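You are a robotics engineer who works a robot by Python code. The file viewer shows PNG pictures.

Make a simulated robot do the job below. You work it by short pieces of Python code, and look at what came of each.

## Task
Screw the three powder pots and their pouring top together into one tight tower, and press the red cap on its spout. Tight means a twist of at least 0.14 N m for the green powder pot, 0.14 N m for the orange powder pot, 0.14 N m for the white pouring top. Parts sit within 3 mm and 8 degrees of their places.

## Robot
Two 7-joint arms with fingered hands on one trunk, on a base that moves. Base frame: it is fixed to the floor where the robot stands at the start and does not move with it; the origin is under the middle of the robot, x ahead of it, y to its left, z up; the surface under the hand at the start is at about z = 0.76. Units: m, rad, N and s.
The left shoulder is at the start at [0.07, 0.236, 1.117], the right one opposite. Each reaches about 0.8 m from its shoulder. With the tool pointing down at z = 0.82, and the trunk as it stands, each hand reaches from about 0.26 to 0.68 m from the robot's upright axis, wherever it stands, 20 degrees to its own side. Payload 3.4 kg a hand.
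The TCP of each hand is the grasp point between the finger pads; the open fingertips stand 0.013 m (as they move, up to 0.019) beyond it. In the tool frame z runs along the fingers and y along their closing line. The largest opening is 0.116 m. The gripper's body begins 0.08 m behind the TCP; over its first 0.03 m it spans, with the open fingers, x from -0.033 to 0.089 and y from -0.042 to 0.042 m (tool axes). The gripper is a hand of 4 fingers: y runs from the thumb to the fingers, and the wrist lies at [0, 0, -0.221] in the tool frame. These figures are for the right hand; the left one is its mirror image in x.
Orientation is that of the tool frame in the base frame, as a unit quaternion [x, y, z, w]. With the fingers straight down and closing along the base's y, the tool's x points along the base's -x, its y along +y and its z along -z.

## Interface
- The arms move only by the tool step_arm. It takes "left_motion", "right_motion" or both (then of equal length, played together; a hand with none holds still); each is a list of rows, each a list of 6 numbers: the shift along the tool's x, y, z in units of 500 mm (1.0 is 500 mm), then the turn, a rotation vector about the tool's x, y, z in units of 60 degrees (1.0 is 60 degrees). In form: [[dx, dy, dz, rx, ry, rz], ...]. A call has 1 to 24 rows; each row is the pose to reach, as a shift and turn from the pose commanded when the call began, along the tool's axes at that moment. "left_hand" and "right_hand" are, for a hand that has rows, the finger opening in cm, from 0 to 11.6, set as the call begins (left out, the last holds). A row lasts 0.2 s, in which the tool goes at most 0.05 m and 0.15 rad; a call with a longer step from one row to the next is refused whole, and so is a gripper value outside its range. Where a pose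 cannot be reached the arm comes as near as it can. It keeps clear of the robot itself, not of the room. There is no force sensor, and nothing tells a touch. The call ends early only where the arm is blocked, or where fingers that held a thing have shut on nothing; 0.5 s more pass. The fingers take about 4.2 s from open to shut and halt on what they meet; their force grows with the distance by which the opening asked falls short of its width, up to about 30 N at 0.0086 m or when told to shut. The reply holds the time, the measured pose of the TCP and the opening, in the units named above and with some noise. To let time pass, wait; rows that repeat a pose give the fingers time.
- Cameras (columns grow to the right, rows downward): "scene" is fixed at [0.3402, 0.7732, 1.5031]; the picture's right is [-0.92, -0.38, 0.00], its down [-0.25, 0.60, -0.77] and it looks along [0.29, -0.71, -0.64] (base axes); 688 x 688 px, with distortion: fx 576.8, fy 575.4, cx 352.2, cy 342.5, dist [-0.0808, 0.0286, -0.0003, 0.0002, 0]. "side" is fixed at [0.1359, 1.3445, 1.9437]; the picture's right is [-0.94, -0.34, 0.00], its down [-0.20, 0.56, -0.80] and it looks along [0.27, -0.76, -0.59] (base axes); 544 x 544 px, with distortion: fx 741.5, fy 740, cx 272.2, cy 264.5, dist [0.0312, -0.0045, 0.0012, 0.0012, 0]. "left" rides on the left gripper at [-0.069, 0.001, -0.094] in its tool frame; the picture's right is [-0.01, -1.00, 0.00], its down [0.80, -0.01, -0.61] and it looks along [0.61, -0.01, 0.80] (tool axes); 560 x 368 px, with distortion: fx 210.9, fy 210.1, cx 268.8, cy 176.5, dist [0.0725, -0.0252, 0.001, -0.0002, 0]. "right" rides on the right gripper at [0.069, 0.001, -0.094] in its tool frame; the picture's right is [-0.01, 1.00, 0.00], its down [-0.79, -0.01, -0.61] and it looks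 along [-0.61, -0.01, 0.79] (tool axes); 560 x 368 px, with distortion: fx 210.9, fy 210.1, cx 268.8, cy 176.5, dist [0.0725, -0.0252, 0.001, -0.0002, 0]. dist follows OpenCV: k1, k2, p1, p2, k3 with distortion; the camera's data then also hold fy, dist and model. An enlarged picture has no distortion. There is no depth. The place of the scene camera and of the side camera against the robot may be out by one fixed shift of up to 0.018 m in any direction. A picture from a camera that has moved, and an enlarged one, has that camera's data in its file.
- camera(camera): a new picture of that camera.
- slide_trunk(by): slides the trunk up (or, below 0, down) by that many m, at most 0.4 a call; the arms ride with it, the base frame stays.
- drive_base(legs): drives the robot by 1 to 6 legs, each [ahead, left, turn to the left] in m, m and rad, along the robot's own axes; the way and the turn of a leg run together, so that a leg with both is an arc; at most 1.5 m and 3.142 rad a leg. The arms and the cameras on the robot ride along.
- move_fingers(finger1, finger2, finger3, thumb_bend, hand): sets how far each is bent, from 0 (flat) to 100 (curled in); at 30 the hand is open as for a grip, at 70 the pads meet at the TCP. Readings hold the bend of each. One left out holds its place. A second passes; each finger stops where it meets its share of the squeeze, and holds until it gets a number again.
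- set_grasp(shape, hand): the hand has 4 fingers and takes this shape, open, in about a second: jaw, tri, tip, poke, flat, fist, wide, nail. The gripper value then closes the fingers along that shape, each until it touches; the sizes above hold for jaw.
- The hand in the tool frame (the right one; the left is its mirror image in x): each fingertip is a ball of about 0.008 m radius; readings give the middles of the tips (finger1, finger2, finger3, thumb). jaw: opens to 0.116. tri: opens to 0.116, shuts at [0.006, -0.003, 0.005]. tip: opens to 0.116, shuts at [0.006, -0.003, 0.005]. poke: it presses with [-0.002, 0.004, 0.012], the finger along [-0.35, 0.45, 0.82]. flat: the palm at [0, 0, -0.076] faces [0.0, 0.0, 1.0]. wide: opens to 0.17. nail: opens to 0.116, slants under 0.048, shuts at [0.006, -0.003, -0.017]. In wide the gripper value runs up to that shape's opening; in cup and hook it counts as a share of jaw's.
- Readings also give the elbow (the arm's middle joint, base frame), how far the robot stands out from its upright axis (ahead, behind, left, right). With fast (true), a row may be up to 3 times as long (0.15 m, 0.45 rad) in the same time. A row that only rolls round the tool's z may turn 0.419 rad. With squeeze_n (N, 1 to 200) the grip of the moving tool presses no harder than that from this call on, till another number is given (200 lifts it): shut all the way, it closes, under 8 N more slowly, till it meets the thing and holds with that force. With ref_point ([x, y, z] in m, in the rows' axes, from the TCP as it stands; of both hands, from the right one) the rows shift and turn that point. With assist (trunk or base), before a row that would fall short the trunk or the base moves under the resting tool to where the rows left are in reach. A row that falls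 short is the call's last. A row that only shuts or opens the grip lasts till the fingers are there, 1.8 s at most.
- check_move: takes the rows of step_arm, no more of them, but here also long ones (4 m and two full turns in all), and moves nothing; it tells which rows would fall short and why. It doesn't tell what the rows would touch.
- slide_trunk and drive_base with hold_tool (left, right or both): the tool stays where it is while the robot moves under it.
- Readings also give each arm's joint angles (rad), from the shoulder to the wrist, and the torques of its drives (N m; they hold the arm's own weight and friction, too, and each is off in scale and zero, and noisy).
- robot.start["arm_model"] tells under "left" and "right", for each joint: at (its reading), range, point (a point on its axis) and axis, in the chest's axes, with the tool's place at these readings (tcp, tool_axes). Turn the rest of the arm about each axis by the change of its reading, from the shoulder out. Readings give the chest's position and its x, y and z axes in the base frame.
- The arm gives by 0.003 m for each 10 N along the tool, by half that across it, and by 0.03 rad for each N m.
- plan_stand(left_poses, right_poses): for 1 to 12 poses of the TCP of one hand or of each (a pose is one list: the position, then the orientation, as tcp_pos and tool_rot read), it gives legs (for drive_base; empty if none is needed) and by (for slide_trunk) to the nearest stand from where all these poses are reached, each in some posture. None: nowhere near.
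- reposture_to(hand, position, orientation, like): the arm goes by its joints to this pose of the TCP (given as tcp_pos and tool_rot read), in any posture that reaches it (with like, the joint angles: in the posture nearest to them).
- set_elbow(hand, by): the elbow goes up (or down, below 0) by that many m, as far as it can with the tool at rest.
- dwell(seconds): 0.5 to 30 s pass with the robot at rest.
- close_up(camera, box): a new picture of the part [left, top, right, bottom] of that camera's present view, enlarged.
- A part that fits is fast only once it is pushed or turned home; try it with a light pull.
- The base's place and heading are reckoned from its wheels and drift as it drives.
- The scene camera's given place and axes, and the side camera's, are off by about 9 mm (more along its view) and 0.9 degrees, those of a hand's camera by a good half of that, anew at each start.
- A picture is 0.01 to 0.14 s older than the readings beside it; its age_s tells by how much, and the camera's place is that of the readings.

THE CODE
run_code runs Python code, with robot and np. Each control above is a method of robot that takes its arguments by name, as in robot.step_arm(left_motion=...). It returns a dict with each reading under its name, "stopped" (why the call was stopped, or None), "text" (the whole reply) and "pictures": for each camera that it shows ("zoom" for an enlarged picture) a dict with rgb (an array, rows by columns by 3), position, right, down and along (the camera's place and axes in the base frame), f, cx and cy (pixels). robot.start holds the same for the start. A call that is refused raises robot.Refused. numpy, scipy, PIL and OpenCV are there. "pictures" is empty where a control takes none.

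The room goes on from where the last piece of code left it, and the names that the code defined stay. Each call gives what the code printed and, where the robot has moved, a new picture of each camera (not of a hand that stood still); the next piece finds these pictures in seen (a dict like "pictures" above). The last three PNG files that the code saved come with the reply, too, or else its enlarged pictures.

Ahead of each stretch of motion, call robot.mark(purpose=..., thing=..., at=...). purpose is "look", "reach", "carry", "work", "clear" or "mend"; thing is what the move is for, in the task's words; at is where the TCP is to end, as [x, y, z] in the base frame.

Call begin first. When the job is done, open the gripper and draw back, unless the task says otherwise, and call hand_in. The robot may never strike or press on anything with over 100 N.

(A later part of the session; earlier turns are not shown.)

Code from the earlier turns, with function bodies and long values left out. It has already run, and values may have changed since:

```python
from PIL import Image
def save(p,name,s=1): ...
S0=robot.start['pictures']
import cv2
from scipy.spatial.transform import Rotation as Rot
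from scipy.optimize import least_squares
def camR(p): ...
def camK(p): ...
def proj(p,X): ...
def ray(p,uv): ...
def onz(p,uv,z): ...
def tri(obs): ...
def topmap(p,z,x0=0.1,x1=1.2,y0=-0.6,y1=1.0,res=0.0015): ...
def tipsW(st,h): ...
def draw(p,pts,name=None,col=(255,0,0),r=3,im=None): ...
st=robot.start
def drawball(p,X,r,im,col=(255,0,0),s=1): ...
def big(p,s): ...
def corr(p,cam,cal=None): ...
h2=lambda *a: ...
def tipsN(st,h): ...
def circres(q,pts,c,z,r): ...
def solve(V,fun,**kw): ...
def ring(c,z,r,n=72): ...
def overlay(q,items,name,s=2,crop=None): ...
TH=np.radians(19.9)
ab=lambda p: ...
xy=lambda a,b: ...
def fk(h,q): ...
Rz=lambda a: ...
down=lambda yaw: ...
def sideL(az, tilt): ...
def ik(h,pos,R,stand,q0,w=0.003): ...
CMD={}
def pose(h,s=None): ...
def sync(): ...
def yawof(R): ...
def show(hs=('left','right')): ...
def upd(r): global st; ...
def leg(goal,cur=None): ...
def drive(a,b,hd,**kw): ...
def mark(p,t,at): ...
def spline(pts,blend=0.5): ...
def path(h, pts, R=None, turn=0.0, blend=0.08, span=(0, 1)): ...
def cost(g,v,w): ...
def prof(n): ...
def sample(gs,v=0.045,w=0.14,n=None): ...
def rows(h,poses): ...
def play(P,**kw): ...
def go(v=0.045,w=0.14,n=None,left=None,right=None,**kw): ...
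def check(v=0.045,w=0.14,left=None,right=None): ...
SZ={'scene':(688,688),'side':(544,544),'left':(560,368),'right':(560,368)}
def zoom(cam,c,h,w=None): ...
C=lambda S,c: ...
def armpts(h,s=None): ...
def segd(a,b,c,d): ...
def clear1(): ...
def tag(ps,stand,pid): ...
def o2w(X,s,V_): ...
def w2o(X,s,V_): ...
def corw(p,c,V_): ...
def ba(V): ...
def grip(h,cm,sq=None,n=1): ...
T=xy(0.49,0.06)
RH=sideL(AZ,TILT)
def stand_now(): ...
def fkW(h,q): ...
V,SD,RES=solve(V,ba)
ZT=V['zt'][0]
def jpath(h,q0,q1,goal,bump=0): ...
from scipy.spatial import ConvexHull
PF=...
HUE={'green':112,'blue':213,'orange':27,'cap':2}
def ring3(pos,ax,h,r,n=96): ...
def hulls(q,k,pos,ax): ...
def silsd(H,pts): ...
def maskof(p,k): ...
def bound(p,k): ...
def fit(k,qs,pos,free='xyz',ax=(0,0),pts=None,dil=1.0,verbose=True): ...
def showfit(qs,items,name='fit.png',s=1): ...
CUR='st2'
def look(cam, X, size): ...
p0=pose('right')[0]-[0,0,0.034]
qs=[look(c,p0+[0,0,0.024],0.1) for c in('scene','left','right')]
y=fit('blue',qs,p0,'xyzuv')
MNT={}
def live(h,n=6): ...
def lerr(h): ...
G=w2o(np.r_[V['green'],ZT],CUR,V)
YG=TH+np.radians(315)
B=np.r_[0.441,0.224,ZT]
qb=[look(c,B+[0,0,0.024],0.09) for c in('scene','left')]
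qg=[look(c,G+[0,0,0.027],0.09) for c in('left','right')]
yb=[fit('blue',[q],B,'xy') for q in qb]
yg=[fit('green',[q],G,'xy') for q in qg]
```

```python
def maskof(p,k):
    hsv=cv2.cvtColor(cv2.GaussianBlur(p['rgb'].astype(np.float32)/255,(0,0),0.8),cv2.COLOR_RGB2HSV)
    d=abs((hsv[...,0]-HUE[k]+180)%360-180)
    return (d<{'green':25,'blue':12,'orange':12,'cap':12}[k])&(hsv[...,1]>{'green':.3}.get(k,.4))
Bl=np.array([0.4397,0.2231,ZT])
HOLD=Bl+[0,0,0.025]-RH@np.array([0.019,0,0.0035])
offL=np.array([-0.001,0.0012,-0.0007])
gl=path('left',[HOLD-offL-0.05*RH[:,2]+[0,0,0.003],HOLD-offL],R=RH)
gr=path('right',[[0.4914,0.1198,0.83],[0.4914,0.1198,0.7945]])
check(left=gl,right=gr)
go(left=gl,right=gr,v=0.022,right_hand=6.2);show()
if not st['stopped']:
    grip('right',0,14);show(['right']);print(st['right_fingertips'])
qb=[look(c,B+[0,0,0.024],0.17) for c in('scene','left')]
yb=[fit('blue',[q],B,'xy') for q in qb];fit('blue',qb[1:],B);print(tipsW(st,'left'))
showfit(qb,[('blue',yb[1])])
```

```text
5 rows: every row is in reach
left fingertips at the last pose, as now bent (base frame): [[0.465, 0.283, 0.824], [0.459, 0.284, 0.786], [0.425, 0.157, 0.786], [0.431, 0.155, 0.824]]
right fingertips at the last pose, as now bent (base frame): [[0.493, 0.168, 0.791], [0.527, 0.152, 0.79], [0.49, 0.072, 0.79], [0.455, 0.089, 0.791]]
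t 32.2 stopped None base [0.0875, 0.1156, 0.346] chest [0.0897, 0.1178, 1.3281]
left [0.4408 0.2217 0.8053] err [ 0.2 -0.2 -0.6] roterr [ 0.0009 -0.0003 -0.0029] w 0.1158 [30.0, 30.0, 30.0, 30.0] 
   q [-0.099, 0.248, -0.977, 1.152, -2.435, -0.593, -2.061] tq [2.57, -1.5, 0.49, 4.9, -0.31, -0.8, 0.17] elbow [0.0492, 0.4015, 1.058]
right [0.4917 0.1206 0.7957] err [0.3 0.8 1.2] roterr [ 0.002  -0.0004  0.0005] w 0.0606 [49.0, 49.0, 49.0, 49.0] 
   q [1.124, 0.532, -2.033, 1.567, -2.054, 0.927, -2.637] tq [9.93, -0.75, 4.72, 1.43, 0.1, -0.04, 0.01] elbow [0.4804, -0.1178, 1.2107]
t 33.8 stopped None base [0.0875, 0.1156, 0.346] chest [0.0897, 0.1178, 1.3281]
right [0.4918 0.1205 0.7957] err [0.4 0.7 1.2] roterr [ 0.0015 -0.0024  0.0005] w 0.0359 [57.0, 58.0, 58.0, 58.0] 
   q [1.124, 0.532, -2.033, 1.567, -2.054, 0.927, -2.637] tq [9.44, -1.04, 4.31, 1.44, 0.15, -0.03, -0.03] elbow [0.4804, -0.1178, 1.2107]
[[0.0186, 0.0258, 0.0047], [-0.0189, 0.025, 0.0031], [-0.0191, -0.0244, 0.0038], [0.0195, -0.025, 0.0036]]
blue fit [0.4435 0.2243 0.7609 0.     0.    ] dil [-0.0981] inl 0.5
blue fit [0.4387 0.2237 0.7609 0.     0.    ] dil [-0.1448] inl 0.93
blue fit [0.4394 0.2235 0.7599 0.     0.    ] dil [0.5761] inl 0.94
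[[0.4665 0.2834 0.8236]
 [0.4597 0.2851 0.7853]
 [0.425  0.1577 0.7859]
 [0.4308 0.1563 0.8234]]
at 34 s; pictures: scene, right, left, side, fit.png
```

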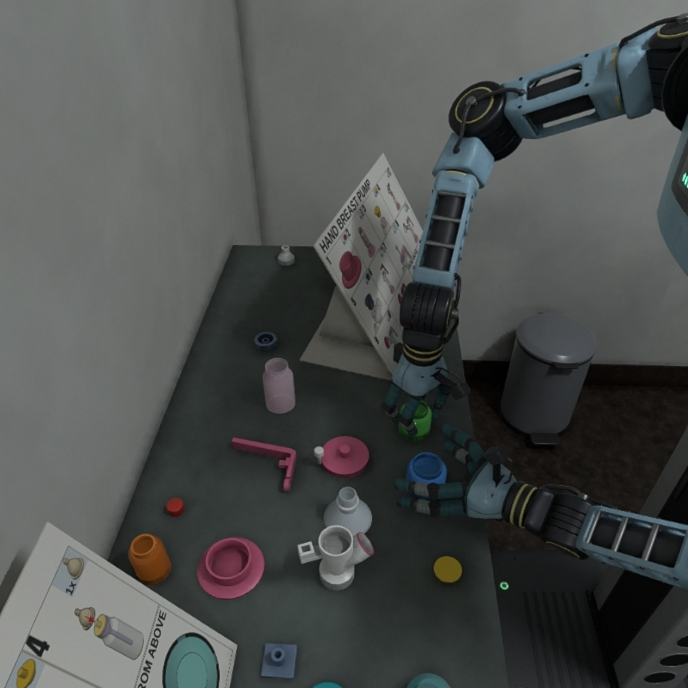

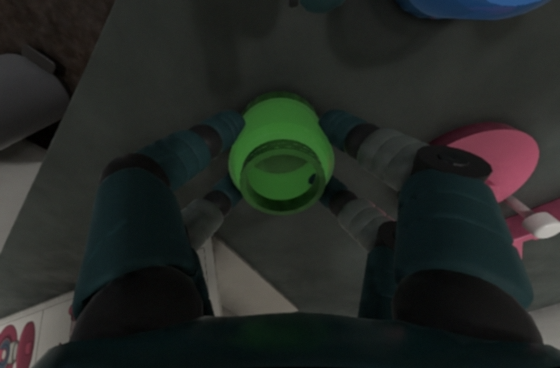

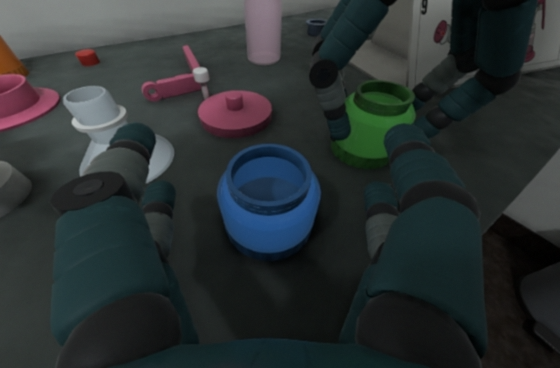

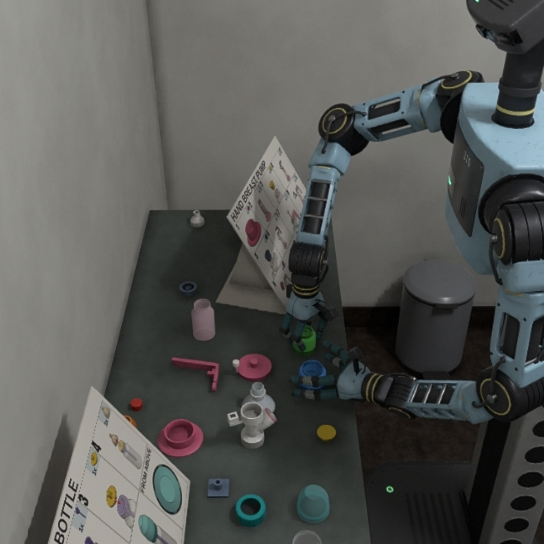

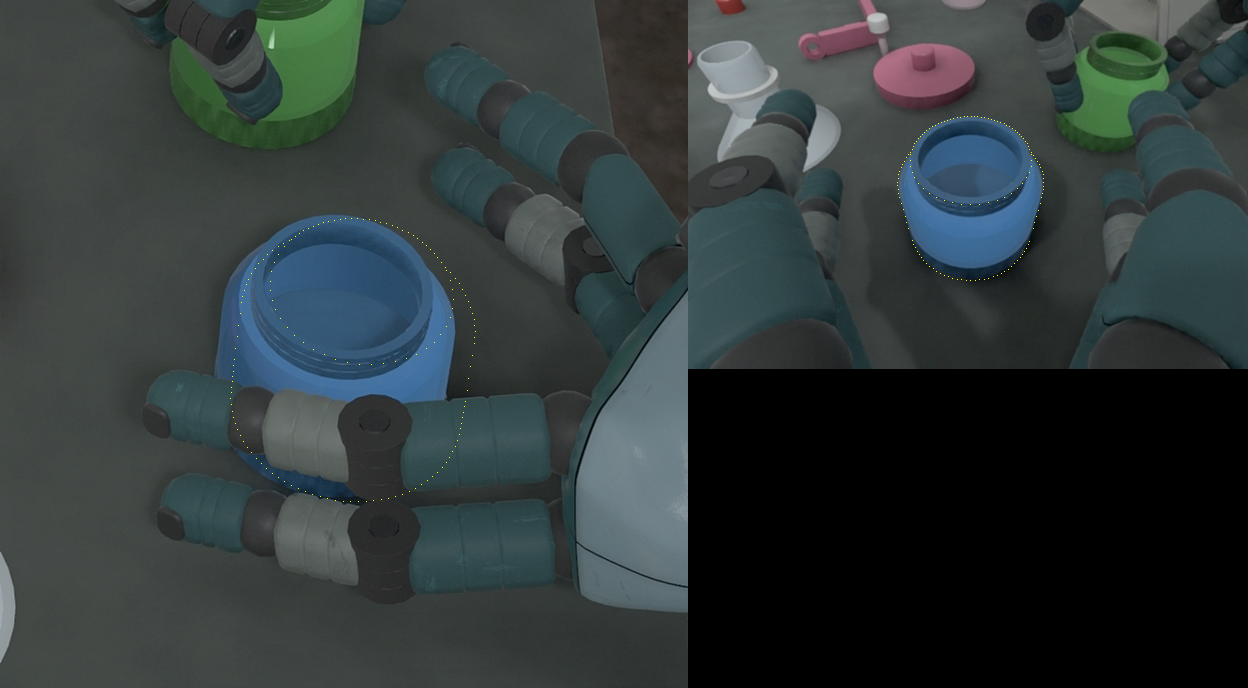

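```python
Br=np.array([0.4415,0.2232])
def inhand(k,h0,free='xyzuv'):
    p,R=live('right',1);q=look('right',p,0.1);y=fit(k,[q],p-[0,0,h0],free)
    print(' in hand',R.T@(y[:3]-p),'axis',R.T@np.array([y[3],y[4],1]));return q,y
q,y=inhand('green',0.035);q,y=inhand('green',0.035,'xyz')
p0=CMD['right'][0]
PP=[(np.r_[p0[:2],0.89],down(YG)),(np.r_[Br,0.89],down(YG)),(np.r_[Br,0.85],down(YG)),(np.r_[Br,0.835],down(YG))]+[(np.r_[Br,0.833],down(YG+a)) for a in np.r_[0.3,0.0,-np.arange(0.4,5.6,0.4)]]
print(robot.check_move(right_motion=rows('right',PP))['text'])
```

```text
green fit [0.491  0.1209 0.7616 0.     0.0003] dil [-0.2787] inl 0.8
 in hand [0.0005 0.0005 0.0339] axis [ 0.0004  0.0021 -1.    ]
green fit [0.4911 0.1209 0.7615 0.     0.    ] dil [-0.2663] inl 0.85
 in hand [0.0005 0.0005 0.0339] axis [ 0.0003  0.0019 -1.    ]
right hand would fall short: row 14, 15, 16, 17, 18, 19 (row 14: joint 7 at its end (1 is at the shoulder); short by 0.0 m and 2.409 rad; another posture of the arm reaches the last pose; with assist the robot looks for a place from which the rows are in reach)
right fingertips at the last pose, as now bent (base frame): [[0.411, 0.233, 0.828], [0.442, 0.255, 0.829], [0.472, 0.215, 0.829], [0.441, 0.192, 0.829]]
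at 34 s; pictures: scene, side, 102_zoom.png, 105_zoom.png
```

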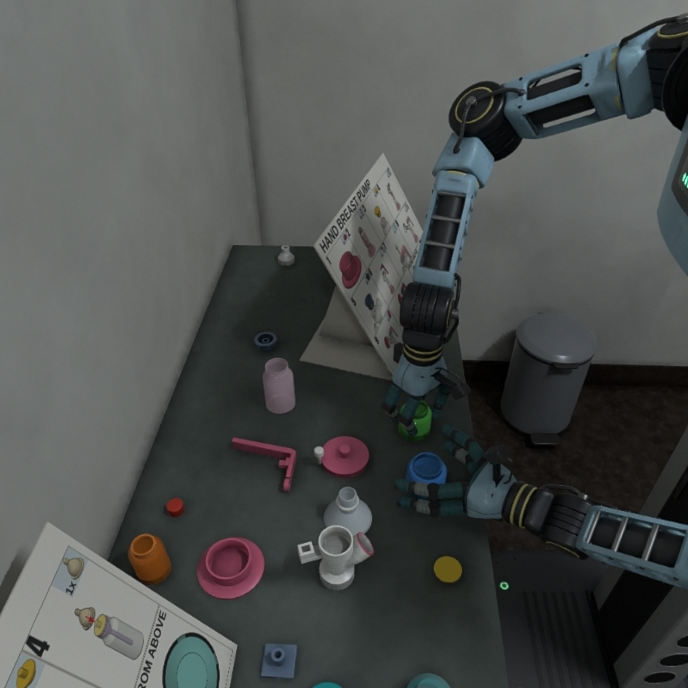

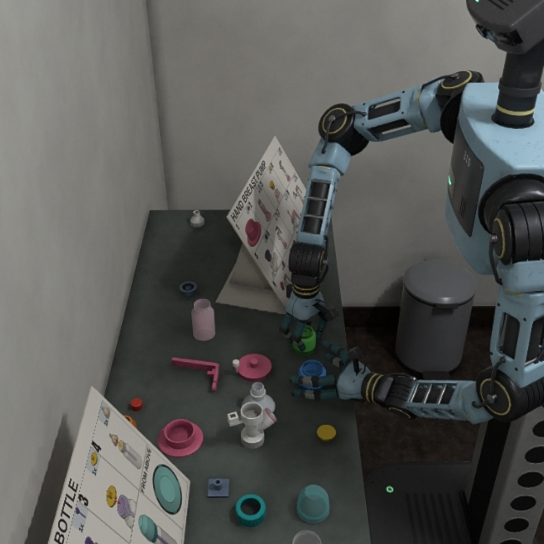

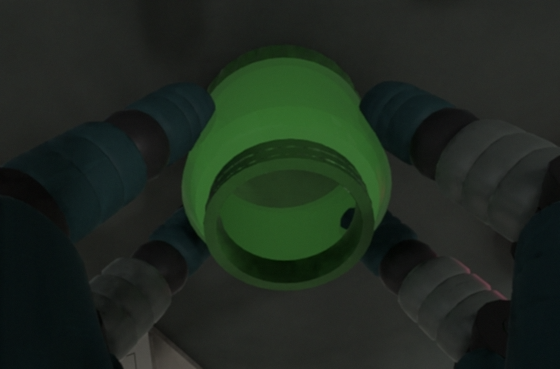

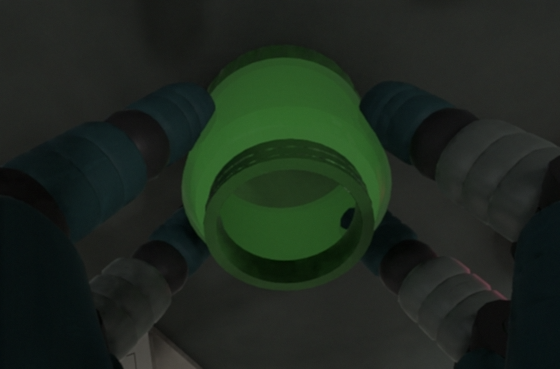

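```python
def rows(h,poses):
    p0,Ra=CMD[h];out=[];prev=np.zeros(3)
    for p,R in poses:
        r=Rot.from_matrix(Ra.T@R).as_rotvec();n=np.linalg.norm(r)
        if n>1e-6:
            r2=r*(n-2*np.pi)/n
            if np.linalg.norm(r2-prev)<np.linalg.norm(r-prev): r=r2
        prev=r;out.append([round(float(x),7) for x in np.r_[Ra.T@(p-p0)/0.5,r/(np.pi/3)]])
    return out
print(robot.check_move(right_motion=rows('right',PP))['text'])
mark('carry','green powder pot',np.r_[Br,0.842])
YS=YG+0.3
gr=path('right',[np.r_[p0[:2],0.895],np.r_[Br,0.895],np.r_[Br,0.853]],turn=0.3,blend=0.035)
gl=path('left',[CMD['left'][0]-0.0025*np.r_[RH[:2,2],0]])
go(left=gl,right=gr,v=0.03);show()
mark('reach','blue powder pot',CMD['left'][0])
upd(robot.move_fingers(finger2=70,finger3=70,hand='left'));show(['left']);print(st['left_fingertips'])
qs=[look(c,B+[0,0,0.05],0.12) for c in('scene','left')]
for q in qs:
    yb=fit('blue',[q],B,'xy');yg=fit('green',[q],np.r_[Br,0.82],'xyz');print('green-blue',(yg-yb)[:3])
save(qs[0],'a.png');showfit(qs[1:],[('blue',yb),('green',yg)],s=2)
```

```text
every row is in reach
right fingertips at the last pose, as now bent (base frame): [[0.411, 0.233, 0.828], [0.442, 0.255, 0.829], [0.472, 0.215, 0.829], [0.441, 0.192, 0.829]]
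t 36.3 stopped None base [0.0875, 0.1156, 0.346] chest [0.0901, 0.1185, 1.3287]
left [0.4367 0.2216 0.8069] err [-1.5 -1.   1. ] roterr [ 0.0007 -0.0018 -0.0027] w 0.1158 [30.0, 30.0, 30.0, 30.0] 
   q [-0.105, 0.251, -0.979, 1.155, -2.436, -0.597, -2.061] tq [2.95, -2.14, 1.03, 4.93, -0.38, -0.82, 0.22] elbow [0.0466, 0.4038, 1.0572]
right [0.442  0.2241 0.8532] err [0.5 0.9 0.2] roterr [-0.0041 -0.0017  0.    ] w 0.0359 [58.0, 58.0, 59.0, 58.0] 
   q [1.211, 0.26, -1.979, 1.581, -1.97, 1.107, -2.738] tq [10.67, -1.48, 5.61, 1.61, 0.1, -0.14, 0.06] elbow [0.4834, -0.0383, 1.2235]
t 37.4 stopped None base [0.0875, 0.1156, 0.346] chest [0.0902, 0.1185, 1.3287]
left [0.4368 0.2217 0.8069] err [-1.4 -0.9  1. ] roterr [ 0.0007 -0.0018 -0.0027] w 0.1174 [30.0, 51.0, 51.0, 30.0] 
   q [-0.105, 0.251, -0.979, 1.154, -2.436, -0.597, -2.061] tq [2.48, -1.61, 0.36, 5.2, -0.33, -0.76, 0.11] elbow [0.0466, 0.4038, 1.0572]
[[-0.0193, 0.0663, 0.0054], [0.0184, 0.0355, 0.0092], [0.019, -0.0352, 0.0098], [-0.0191, -0.0657, 0.0044]]
blue fit [0.4489 0.195  0.7609 0.     0.    ] dil [1.0382] inl 0.11
green fit [0.4452 0.2227 0.8141 0.     0.    ] dil [0.1157] inl 0.38
green-blue [-0.0037  0.0277  0.0533]
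blue fit [0.4385 0.2225 0.7609 0.     0.    ] dil [-0.4258] inl 0.59
green fit [0.4418 0.226  0.8181 0.     0.    ] dil [0.444] inl 0.52
green-blue [0.0033 0.0035 0.0572]
at 37 s; pictures: scene, right, side, a.png, fit.png
```

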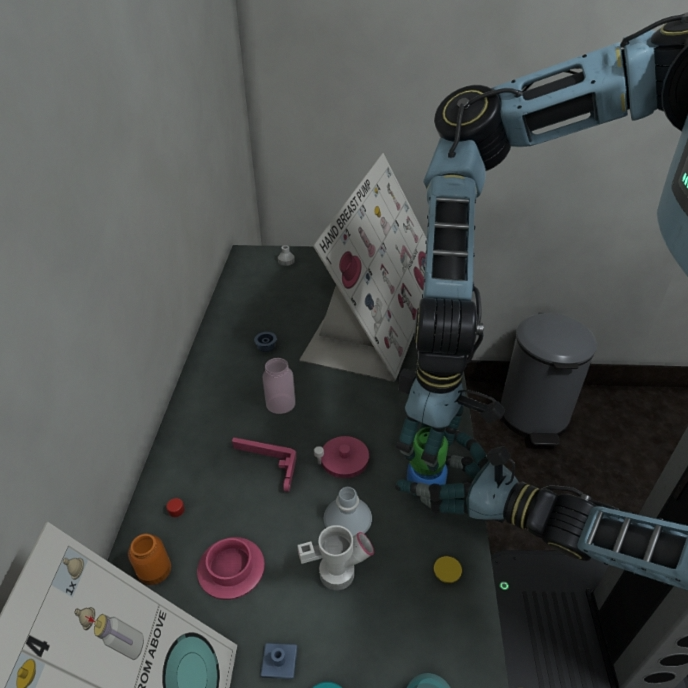

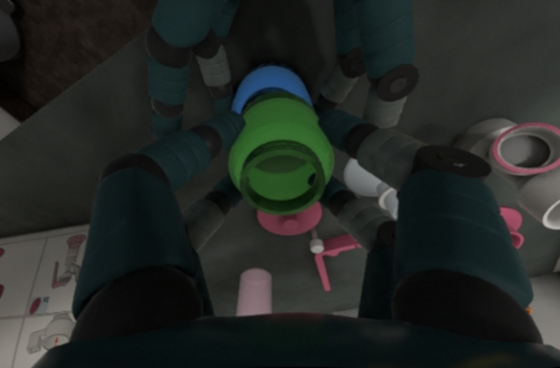

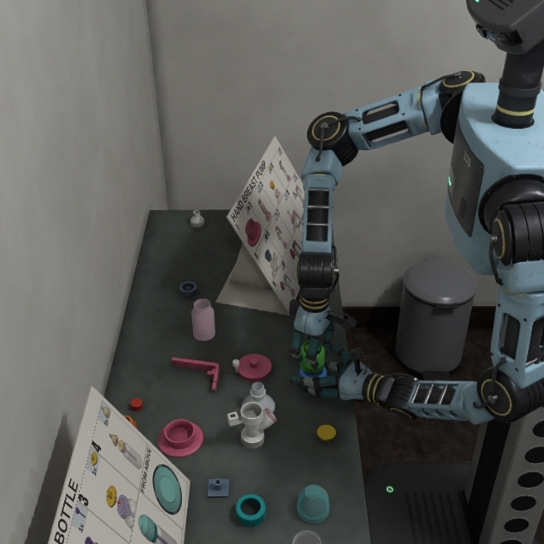

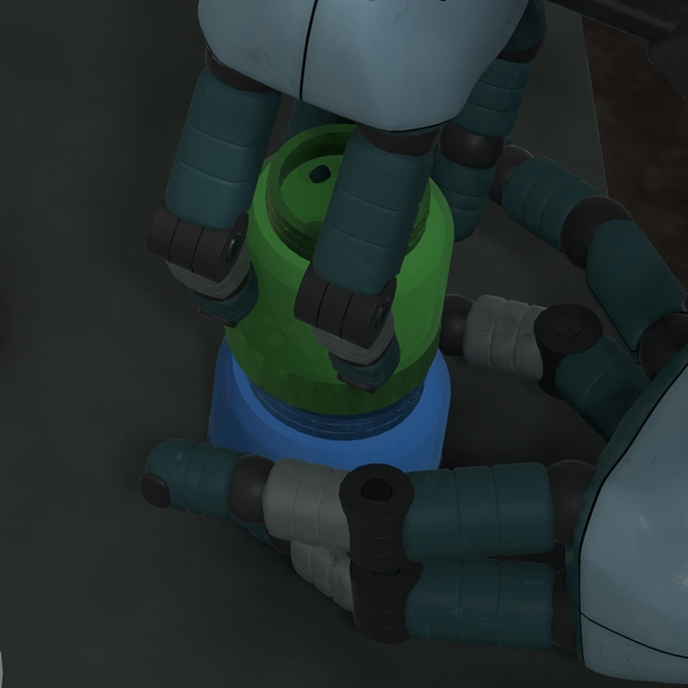

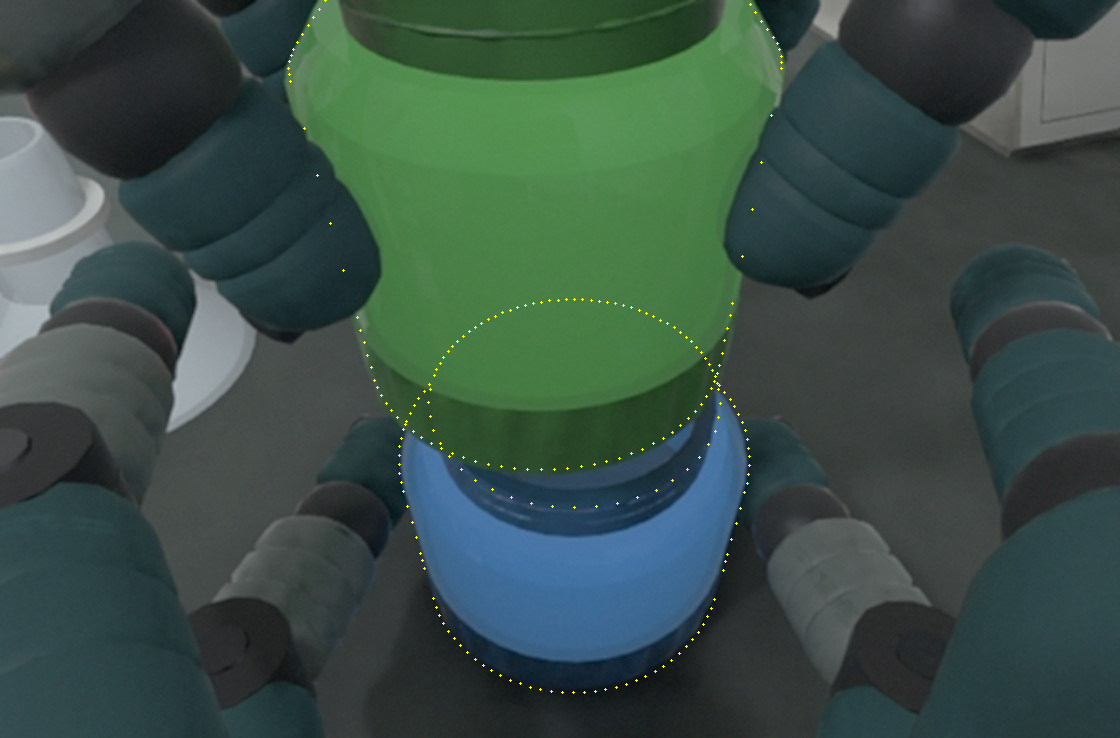

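```python
def fit(k,qs,pos,free='xyz',ax=(0,0),pts=None,dil=1.0,verbose=True,gate=None):
    B=pts or [bound(q,k) for q in qs];x0=np.r_[pos,ax];idx=['xyzuv'.index(c) for c in free];n=len(idx)
    if gate: B=[b[abs(silsd(hulls(q,k,x0[:3],[*ax,1]),b))<gate*q['f']/np.linalg.norm(q['position']-x0[:3])] for q,b in zip(qs,B)]
    def un(x):
        y=x0.copy();y[idx]=x[:n]*0.001*np.where(np.array(idx)>2,20,1)+x0[idx];return y
    def f(x):
        y=un(x);return np.concatenate([silsd(hulls(q,k,y[:3],[y[3],y[4],1]),b)-x[n+i] for i,(q,b) in enumerate(zip(qs,B))]+[np.repeat(x[n:]/dil,30)*0.5])
    x=np.zeros(n+len(qs))
    for sc in((4,1.2) if gate else (12,4,1.2)): x=least_squares(f,x,loss='cauchy',f_scale=sc,max_nfev=25).x
    y=un(x);r=f(x)[:-30*len(qs)]
    if verbose: print(k,'fit',y,'dil',x[n:],'inl',round((abs(r)<1.5).mean(),2),len(r))
    return y
qs.append(look('right',B+[0,0,0.06],0.13))
res=[]
for q,b0,g0 in zip(qs,[(0.4435,0.2243),(0.4385,0.2225),(0.441,0.2205)],[(0.4446,0.2265),(0.4418,0.226),(0.442,0.2245)]):
    yb=fit('blue',[q],np.r_[b0,ZT],'xy',gate=0.003);yg=fit('green',[q],np.r_[g0,0.8187],'xy',gate=0.003);d=(yg-yb)[:2]
    v=yb[:2]-q['position'][:2];v/=np.linalg.norm(v);print('  d',d,'lateral dir',[-v[1],v[0]],d@[-v[1],v[0]]);res.append((yb,yg))
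fit('green',qs[1:2],res[1][1][:3],'xyzuv',gate=0.002);fit('blue',qs[1:2],res[1][0][:3],'xyzuv',gate=0.002)
showfit(qs[:1],[('blue',res[0][0]),('green',res[0][1])],'a.png');showfit(qs[2:],[('blue',res[2][0]),('green',res[2][1])],'b.png',2)
```

```text
blue fit [0.4427 0.224  0.7609 0.     0.    ] dil [-0.4993] inl 0.81 273
green fit [0.4445 0.2264 0.8187 0.     0.    ] dil [-0.5618] inl 0.79 190
  d [0.0018 0.0024] lateral dir [np.float64(0.983479727690996), np.float64(0.18101830078984885)] 0.0021776986711019375
blue fit [0.4385 0.2225 0.7609 0.     0.    ] dil [-0.33] inl 0.93 364
green fit [0.4409 0.2262 0.8187 0.     0.    ] dil [-0.6566] inl 0.67 495
  d [0.0024 0.0038] lateral dir [np.float64(0.26090989174463136), np.float64(0.9653631588111309)] 0.004277766164852711
blue fit [0.4419 0.2205 0.7609 0.     0.    ] dil [1.3443] inl 0.82 245
green fit [0.4439 0.2248 0.8187 0.     0.    ] dil [0.835] inl 0.77 582
  d [0.002  0.0043] lateral dir [np.float64(0.13699817997153194), np.float64(0.9905712991423119)] 0.004576627909138657
green fit [0.4418 0.2258 0.8181 0.0009 0.0111] dil [0.8143] inl 0.79 451
blue fit [ 0.4395  0.222   0.7597 -0.0404  0.018 ] dil [0.2068] inl 0.96 359
at 37 s; pictures: a.png, b.png
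```

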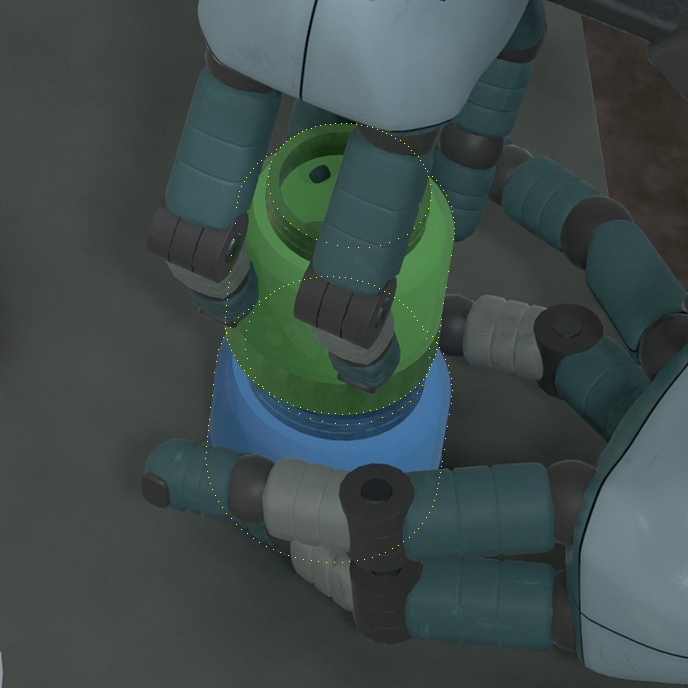

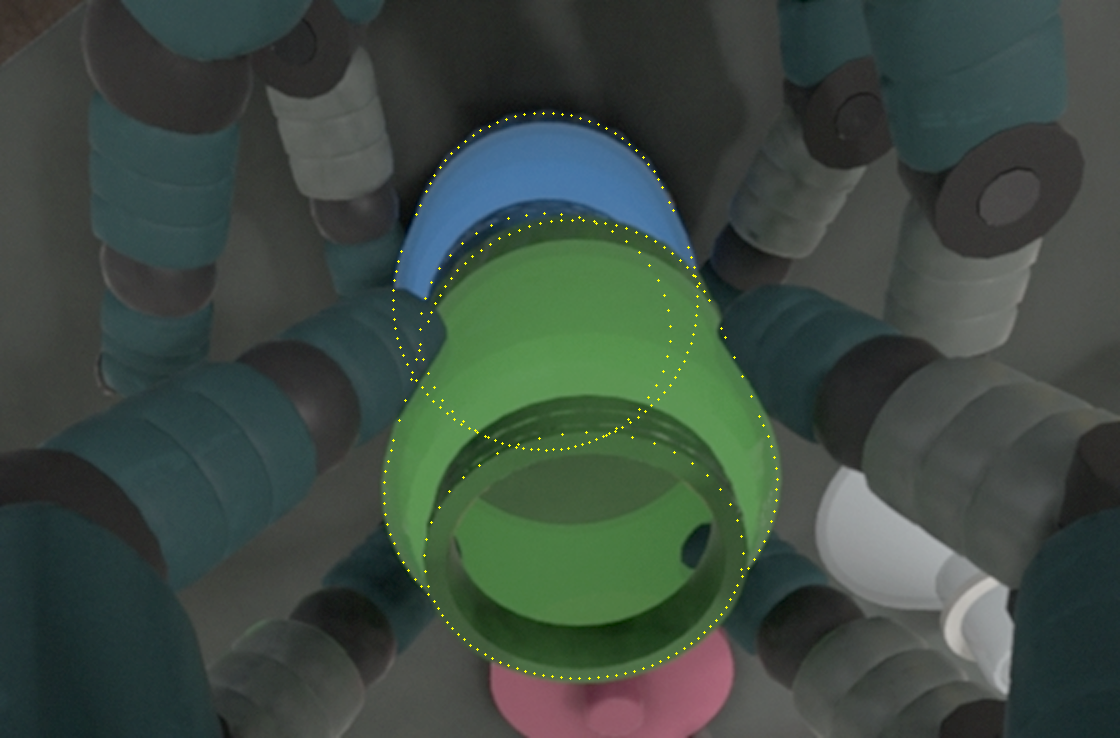

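```python
def rel(h,d,turn=0,**kw): return go(**{h:path(h,[CMD[h][0]+np.array(d)+[0,0,1e-7]],turn=turn)},**kw)
rel('right',[-0.0017,-0.004,-0.008],n=3);show(['right'])
EST={'scene':np.array([0.4427,0.224]),'left':np.array([0.4385,0.2225]),'right':np.array([0.4415,0.2205])}
def offs(lo,zlo,up,zup,cams=('scene','left','right'),size=0.12):
    out=[]
    for c in cams:
        q=look(c,np.r_[EST[c],zup+0.005],size)
        yb=fit(lo,[q],np.r_[EST[c],zlo],'xy',gate=0.003,verbose=False);EST[c]=yb[:2]
        yg=fit(up,[q],np.r_[EST[c],zup],'xy',gate=0.003,verbose=False);y3=fit(up,[q],yg[:3],'xyz',gate=0.003,verbose=False)
        d=(yg-yb)[:2];v=yb[:2]-q['position'][:2];v/=np.linalg.norm(v)
        print(c,'low',yb[:2],'d mm',np.round(d*1e3,1),'lat dir',np.round([-v[1],v[0]],2),round(d@[-v[1],v[0]]*1e3,1),'3d',np.round((y3-yb)[:3]*1e3,1))
        out.append((q,yb,yg))
    return out
o=offs('blue',ZT,'green',0.8107)
save(o[1][0],'a.png')
```

```text
t 38.4 stopped None base [0.0875, 0.1156, 0.346] chest [0.0901, 0.1185, 1.3287]
right [0.4396 0.22   0.8448] err [-0.2  0.8 -0.2] roterr [-0.0023 -0.0039 -0.002 ] w 0.036 [58.0, 58.0, 58.0, 58.0] 
   q [1.197, 0.265, -1.993, 1.58, -1.99, 1.089, -2.73] tq [10.3, -1.81, 5.06, 1.51, 0.1, -0.14, -0.03] elbow [0.4848, -0.0422, 1.2194]
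scene low [0.4427 0.2244] d mm [-0.7 -2. ] lat dir [0.98 0.18] -1.0 3d [ 0.1 -6.3 44.5]
left low [0.4387 0.2225] d mm [-1.  -0.1] lat dir [0.26 0.97] -0.3 3d [ 0.6 -0.6 48.7]
right low [0.4415 0.2211] d mm [-0.8 -0.3] lat dir [0.06 1.  ] -0.3 3d [-0.8 -0.3 49.8]
at 38 s; pictures: scene, right, side, a.png
```

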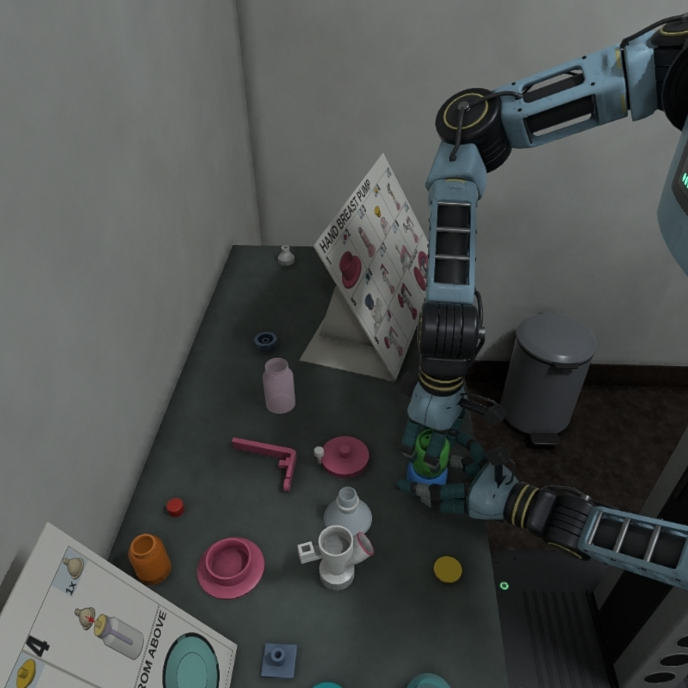

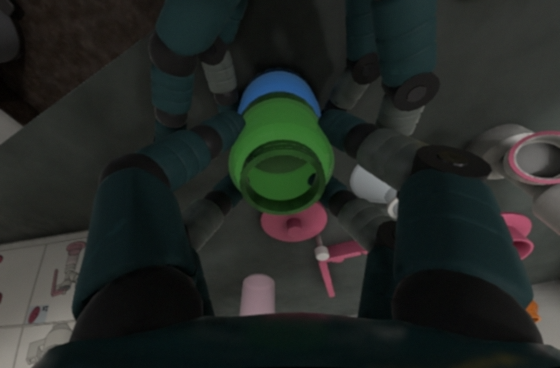

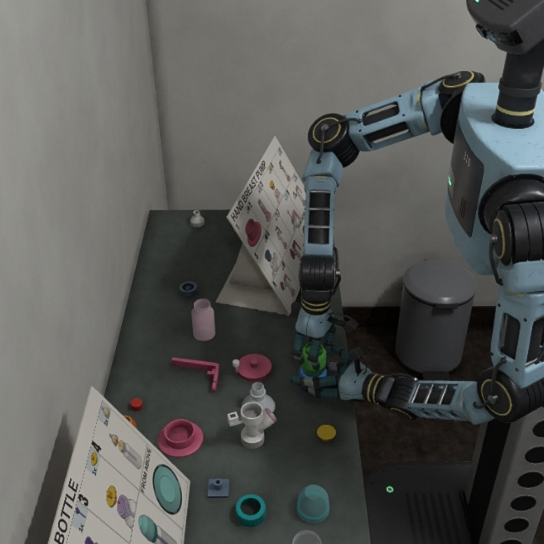

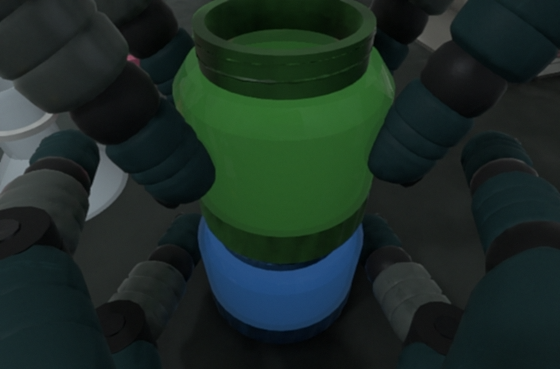

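```python
rel('right',[0.0007,0.0001,-0.007],n=4);show(['right'])
o=offs('blue',ZT,'green',0.8037,cams=('left','right'));q,y=inhand('green',0.034,'xyzuv')
save(o[0][0],'a.png')
```

```text
t 39.7 stopped None base [0.0875, 0.1156, 0.346] chest [0.0897, 0.1184, 1.3288]
right [0.441  0.2194 0.8406] err [0.5 0.1 2.6] roterr [-0.0001 -0.002   0.002 ] w 0.0357 [58.0, 59.0, 59.0, 58.0] 
   q [1.187, 0.262, -1.997, 1.56, -1.993, 1.077, -2.738] tq [8.11, -0.44, 3.27, 1.4, 0.31, 0.13, 0.01] elbow [0.4829, -0.0395, 1.2167]
left low [0.4386 0.222 ] d mm [ 3.5 -0.8] lat dir [0.26 0.96] 0.1 3d [ 1.4 -0.2 44.4]
right low [0.4413 0.2204] d mm [1.8 0. ] lat dir [0.06 1.  ] 0.2 3d [ 0.1  0.2 45.6]
green fit [ 0.4412  0.2207  0.8076 -0.0339 -0.0004] dil [-0.9096] inl 0.82 645
 in hand [-0.0005  0.0006  0.0333] axis [ 0.0321 -0.0045 -1.0001]
at 40 s; pictures: scene, right, side, a.png
```

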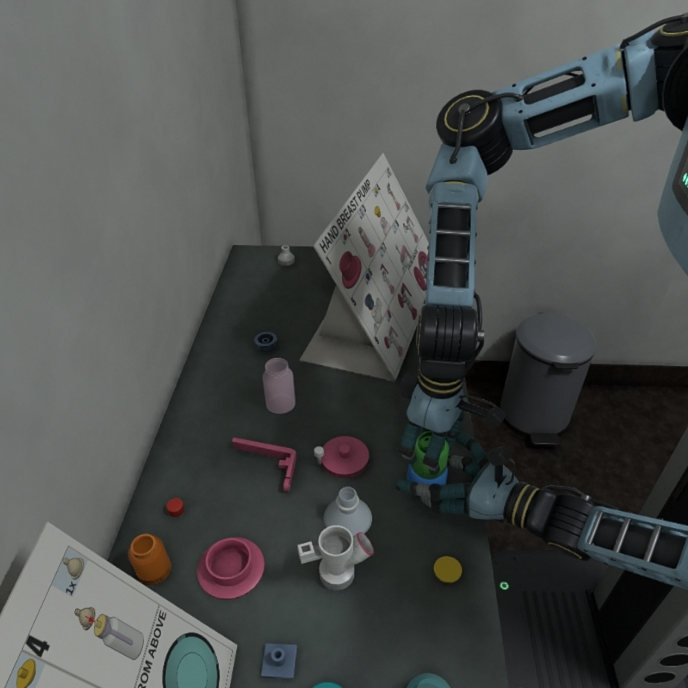

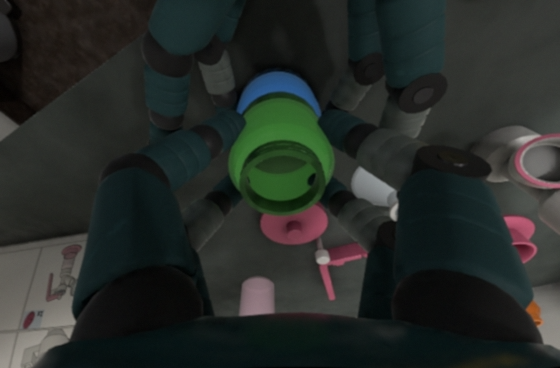

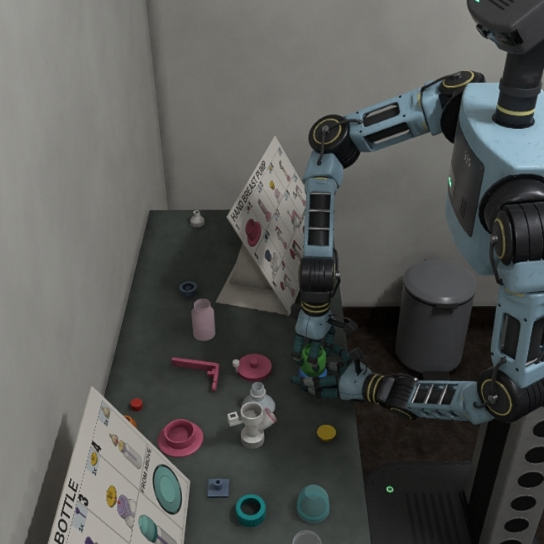

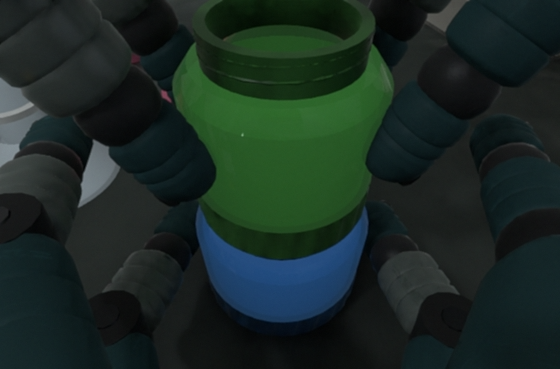

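```python
q=look('scene',np.r_[EST['scene'],0.815],0.11)
yb=fit('blue',[q],np.r_[EST['scene'],ZT],'xy',gate=0.003);yb2=fit('blue',[q],np.r_[EST['scene'],ZT],'xyu',gate=0.003)
yg=fit('green',[q],np.r_[EST['scene'],0.806],'xy',gate=0.003);yg2=fit('green',[q],np.r_[EST['scene'],0.806],'xyu',gate=0.003)
showfit([q],[('blue',yb),('green',np.r_[yb[:2],0.806])],'a.png',2)
```

```text
blue fit [0.4425 0.2239 0.7609 0.     0.    ] dil [-0.5115] inl 0.81 253
blue fit [0.4425 0.2239 0.7609 0.0022 0.    ] dil [-0.4952] inl 0.8 253
green fit [0.4427 0.2222 0.806  0.     0.    ] dil [-0.8452] inl 0.68 207
green fit [ 0.4429  0.2222  0.806  -0.0056  0.    ] dil [-0.8329] inl 0.71 207
at 40 s; pictures: a.png
```

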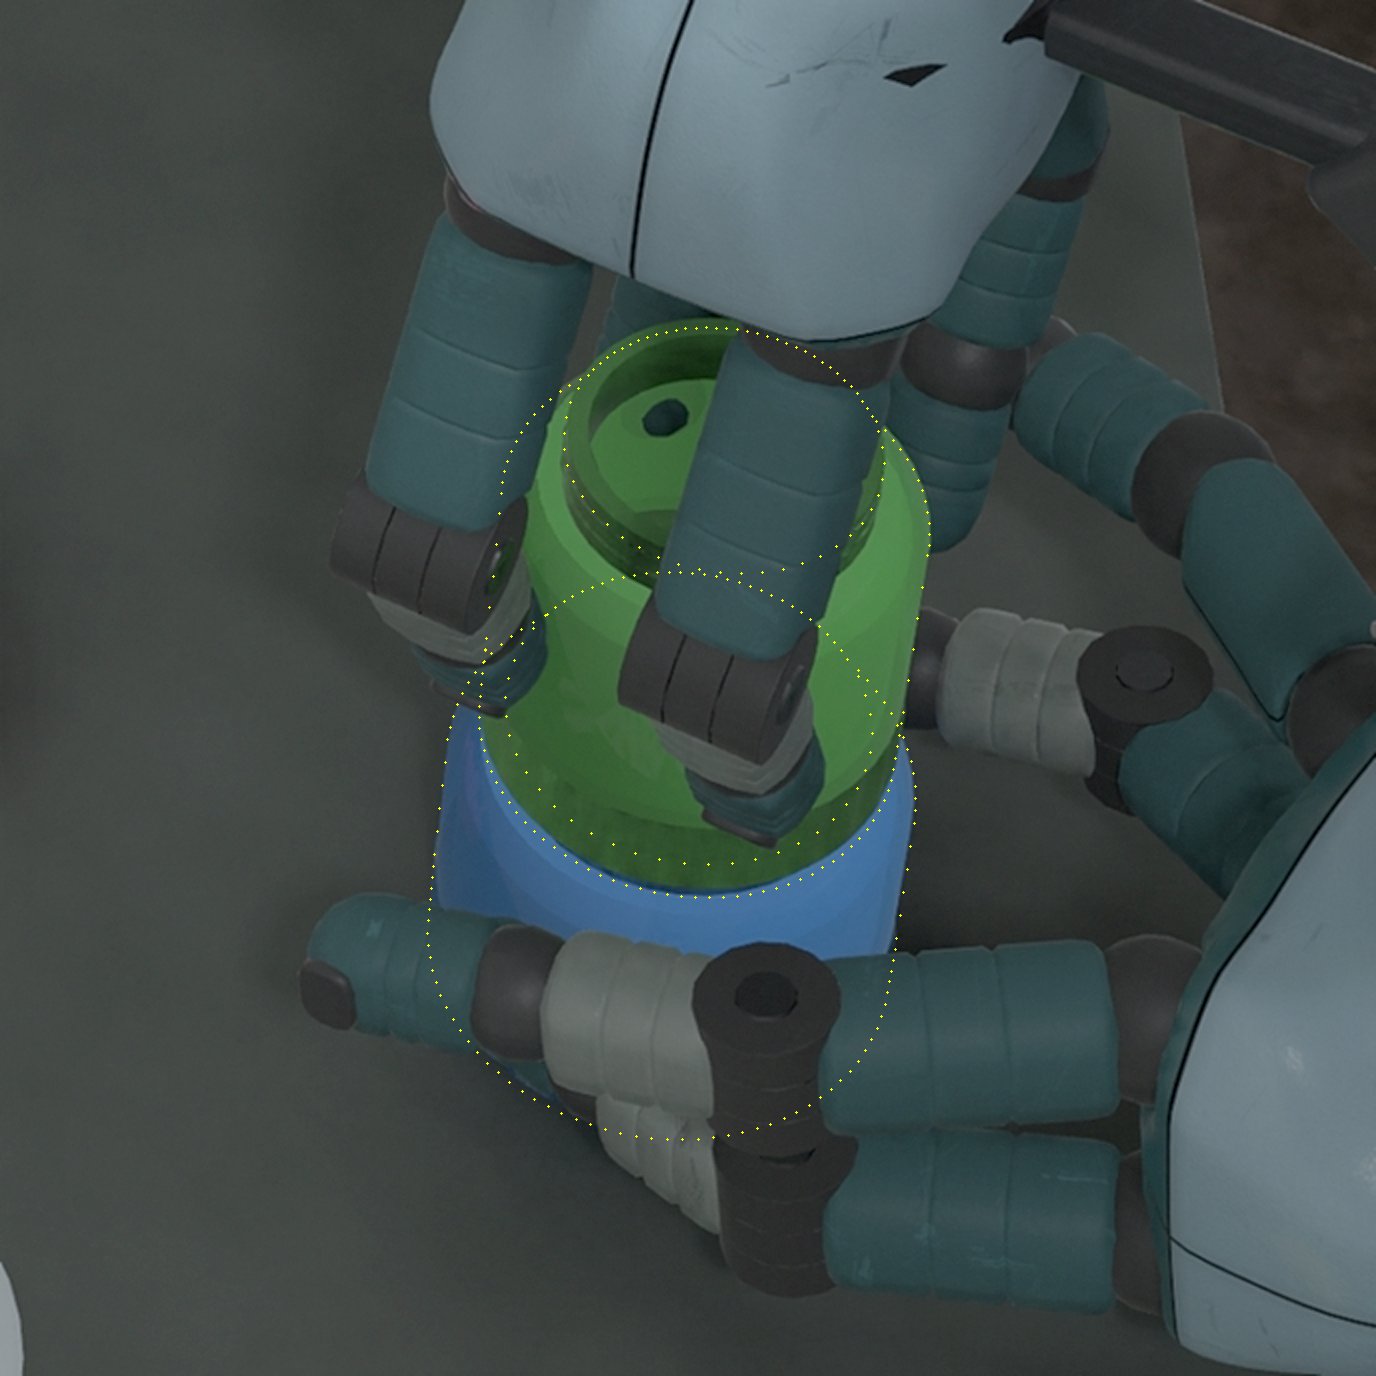

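```python
def screw(deg,pitch=0.003,w=0.3,**kw):
    a=np.radians(deg);r=rel('right',[0,0,-pitch*deg/360],turn=-a,w=w,**kw)
    p,R=pose('right')
    print('t',st['t'],'j7',st['right_joint angles'][6],'tq7',st['right_joint torques'][6],'z',p[2],'err',np.round((p-CMD['right'][0])*1e3,1),'yawerr',round(Rot.from_matrix(R@CMD['right'][1].T).as_rotvec()[2],4),'w',st['right_gripper_width'],'Ltq',st['left_joint torques'][4:],'\n  tips',st['right_fingertips'])
    return r
def heights(lo,zlo,up,z,size=0.12):
    out=[]
    for c in('scene','left'):
        q=look(c,np.r_[EST[c],z+0.005],size)
        yb=fit(lo,[q],np.r_[EST[c],zlo],'xy',gate=0.002,verbose=False);EST[c]=yb[:2]
        yg=fit(up,[q],np.r_[EST[c],z],'z',gate=0.003,verbose=False);print(c,yb[:2],'h',round((yg[2]-zlo)*1e3,1));out.append(q)
    return out
def both(qs,name='a.png',g=0.7):
    ims=[np.clip(255*(q['rgb']/255.)**g,0,255).astype('uint8') for q in qs];ims=[cv2.resize(i,None,fx=560/i.shape[0],fy=560/i.shape[0],interpolation=cv2.INTER_CUBIC) for i in ims]
    Image.fromarray(np.concatenate(ims,1)).save(name)
heights('blue',ZT,'green',0.806)
mark('work','green powder pot',CMD['right'][0]-[0,0,0.003])
screw(180)
both(heights('blue',ZT,'green',0.805))
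```

```text
scene [0.4425 0.2239] h 47.0
left [0.4385 0.2221] h 45.4
t 42.9 j7 0.201 tq7 0.03 z 0.8389 err [-0.3  1.   2.4] yawerr 0.0 w 0.0357 Ltq [-0.19, -1.01, 0.21] 
  tips [[0.0189, 0.0261, 0.0044], [-0.0194, 0.0237, 0.0037], [-0.0191, -0.0244, 0.0038], [0.0191, -0.0247, 0.0041]]
scene [0.4426 0.2236] h 45.8
left [0.4386 0.2218] h 44.0
at 43 s; pictures: scene, right, side, a.png
```

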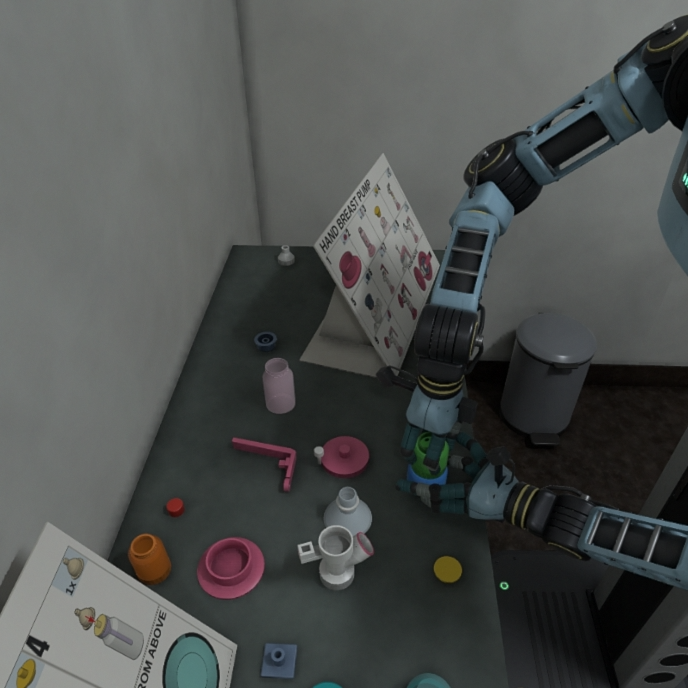

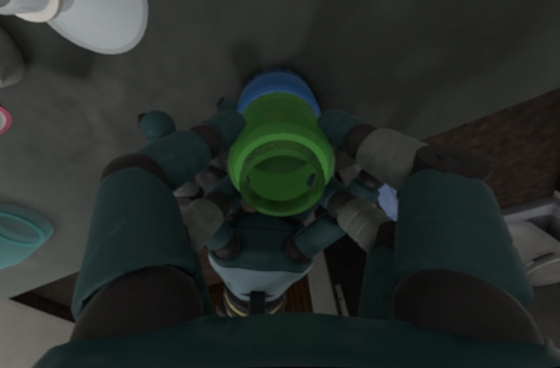

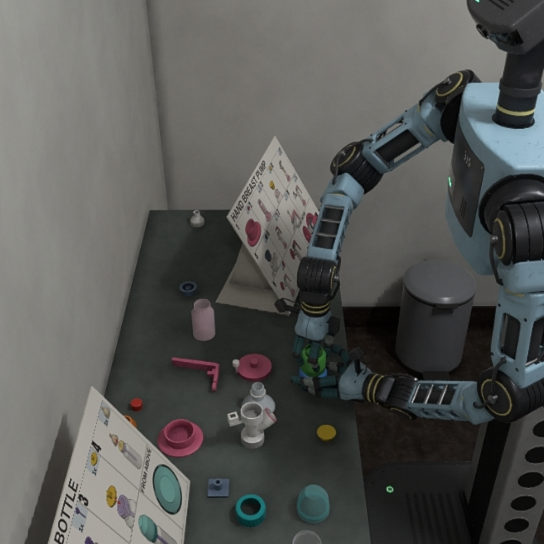

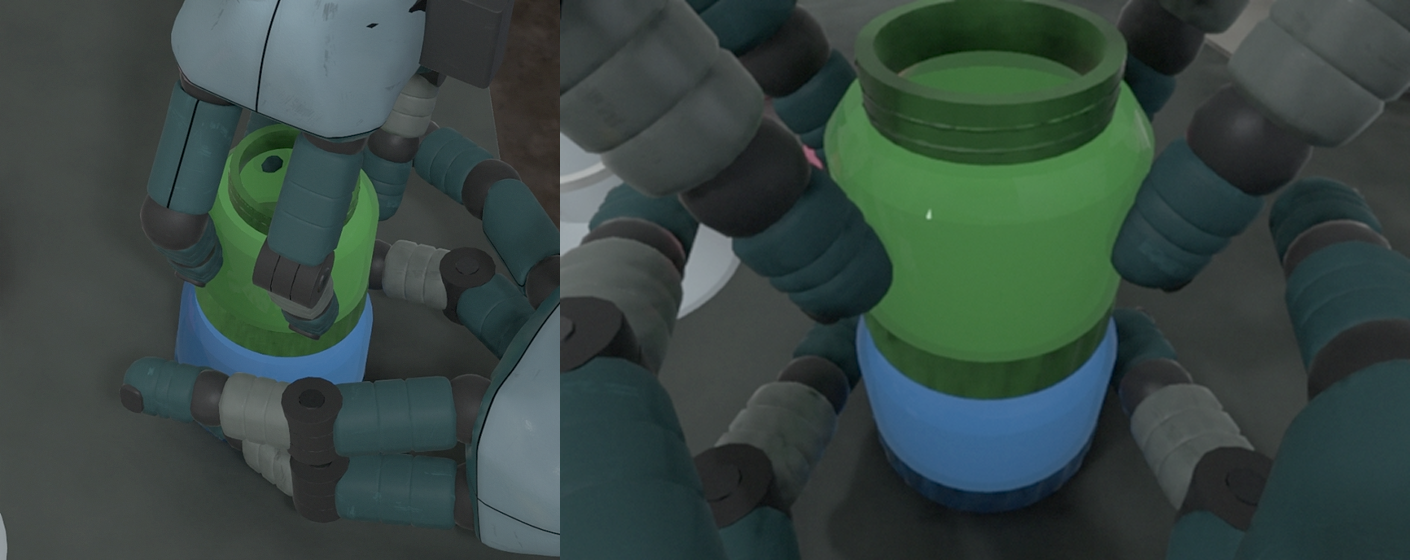

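```python
screw(85)
if st['right_joint torques'][6]<0.14: screw(70)
both(heights('blue',ZT,'green',0.804))
```

```text
t 44.8 j7 1.52 tq7 0.01 z 0.8376 err [0.1 0.9 1.8] yawerr -0.0015 w 0.0357 Ltq [-0.18, -1.07, 0.15] 
  tips [[0.0189, 0.0261, 0.0044], [-0.0193, 0.0253, 0.0045], [-0.0191, -0.0244, 0.0038], [0.0191, -0.0247, 0.0041]]
t 46.5 j7 2.632 tq7 0.07 z 0.8385 err [-0.8  1.8  3.3] yawerr 0.0028 w 0.0357 Ltq [-0.33, -0.9, 0.14] 
  tips [[0.0189, 0.0261, 0.0044], [-0.0184, 0.024, 0.0044], [-0.0191, -0.0244, 0.0038], [0.0191, -0.0247, 0.0041]]
scene [0.4424 0.2245] h 45.5
left [0.4384 0.2219] h 42.8
at 46 s; pictures: scene, right, side, a.png
```

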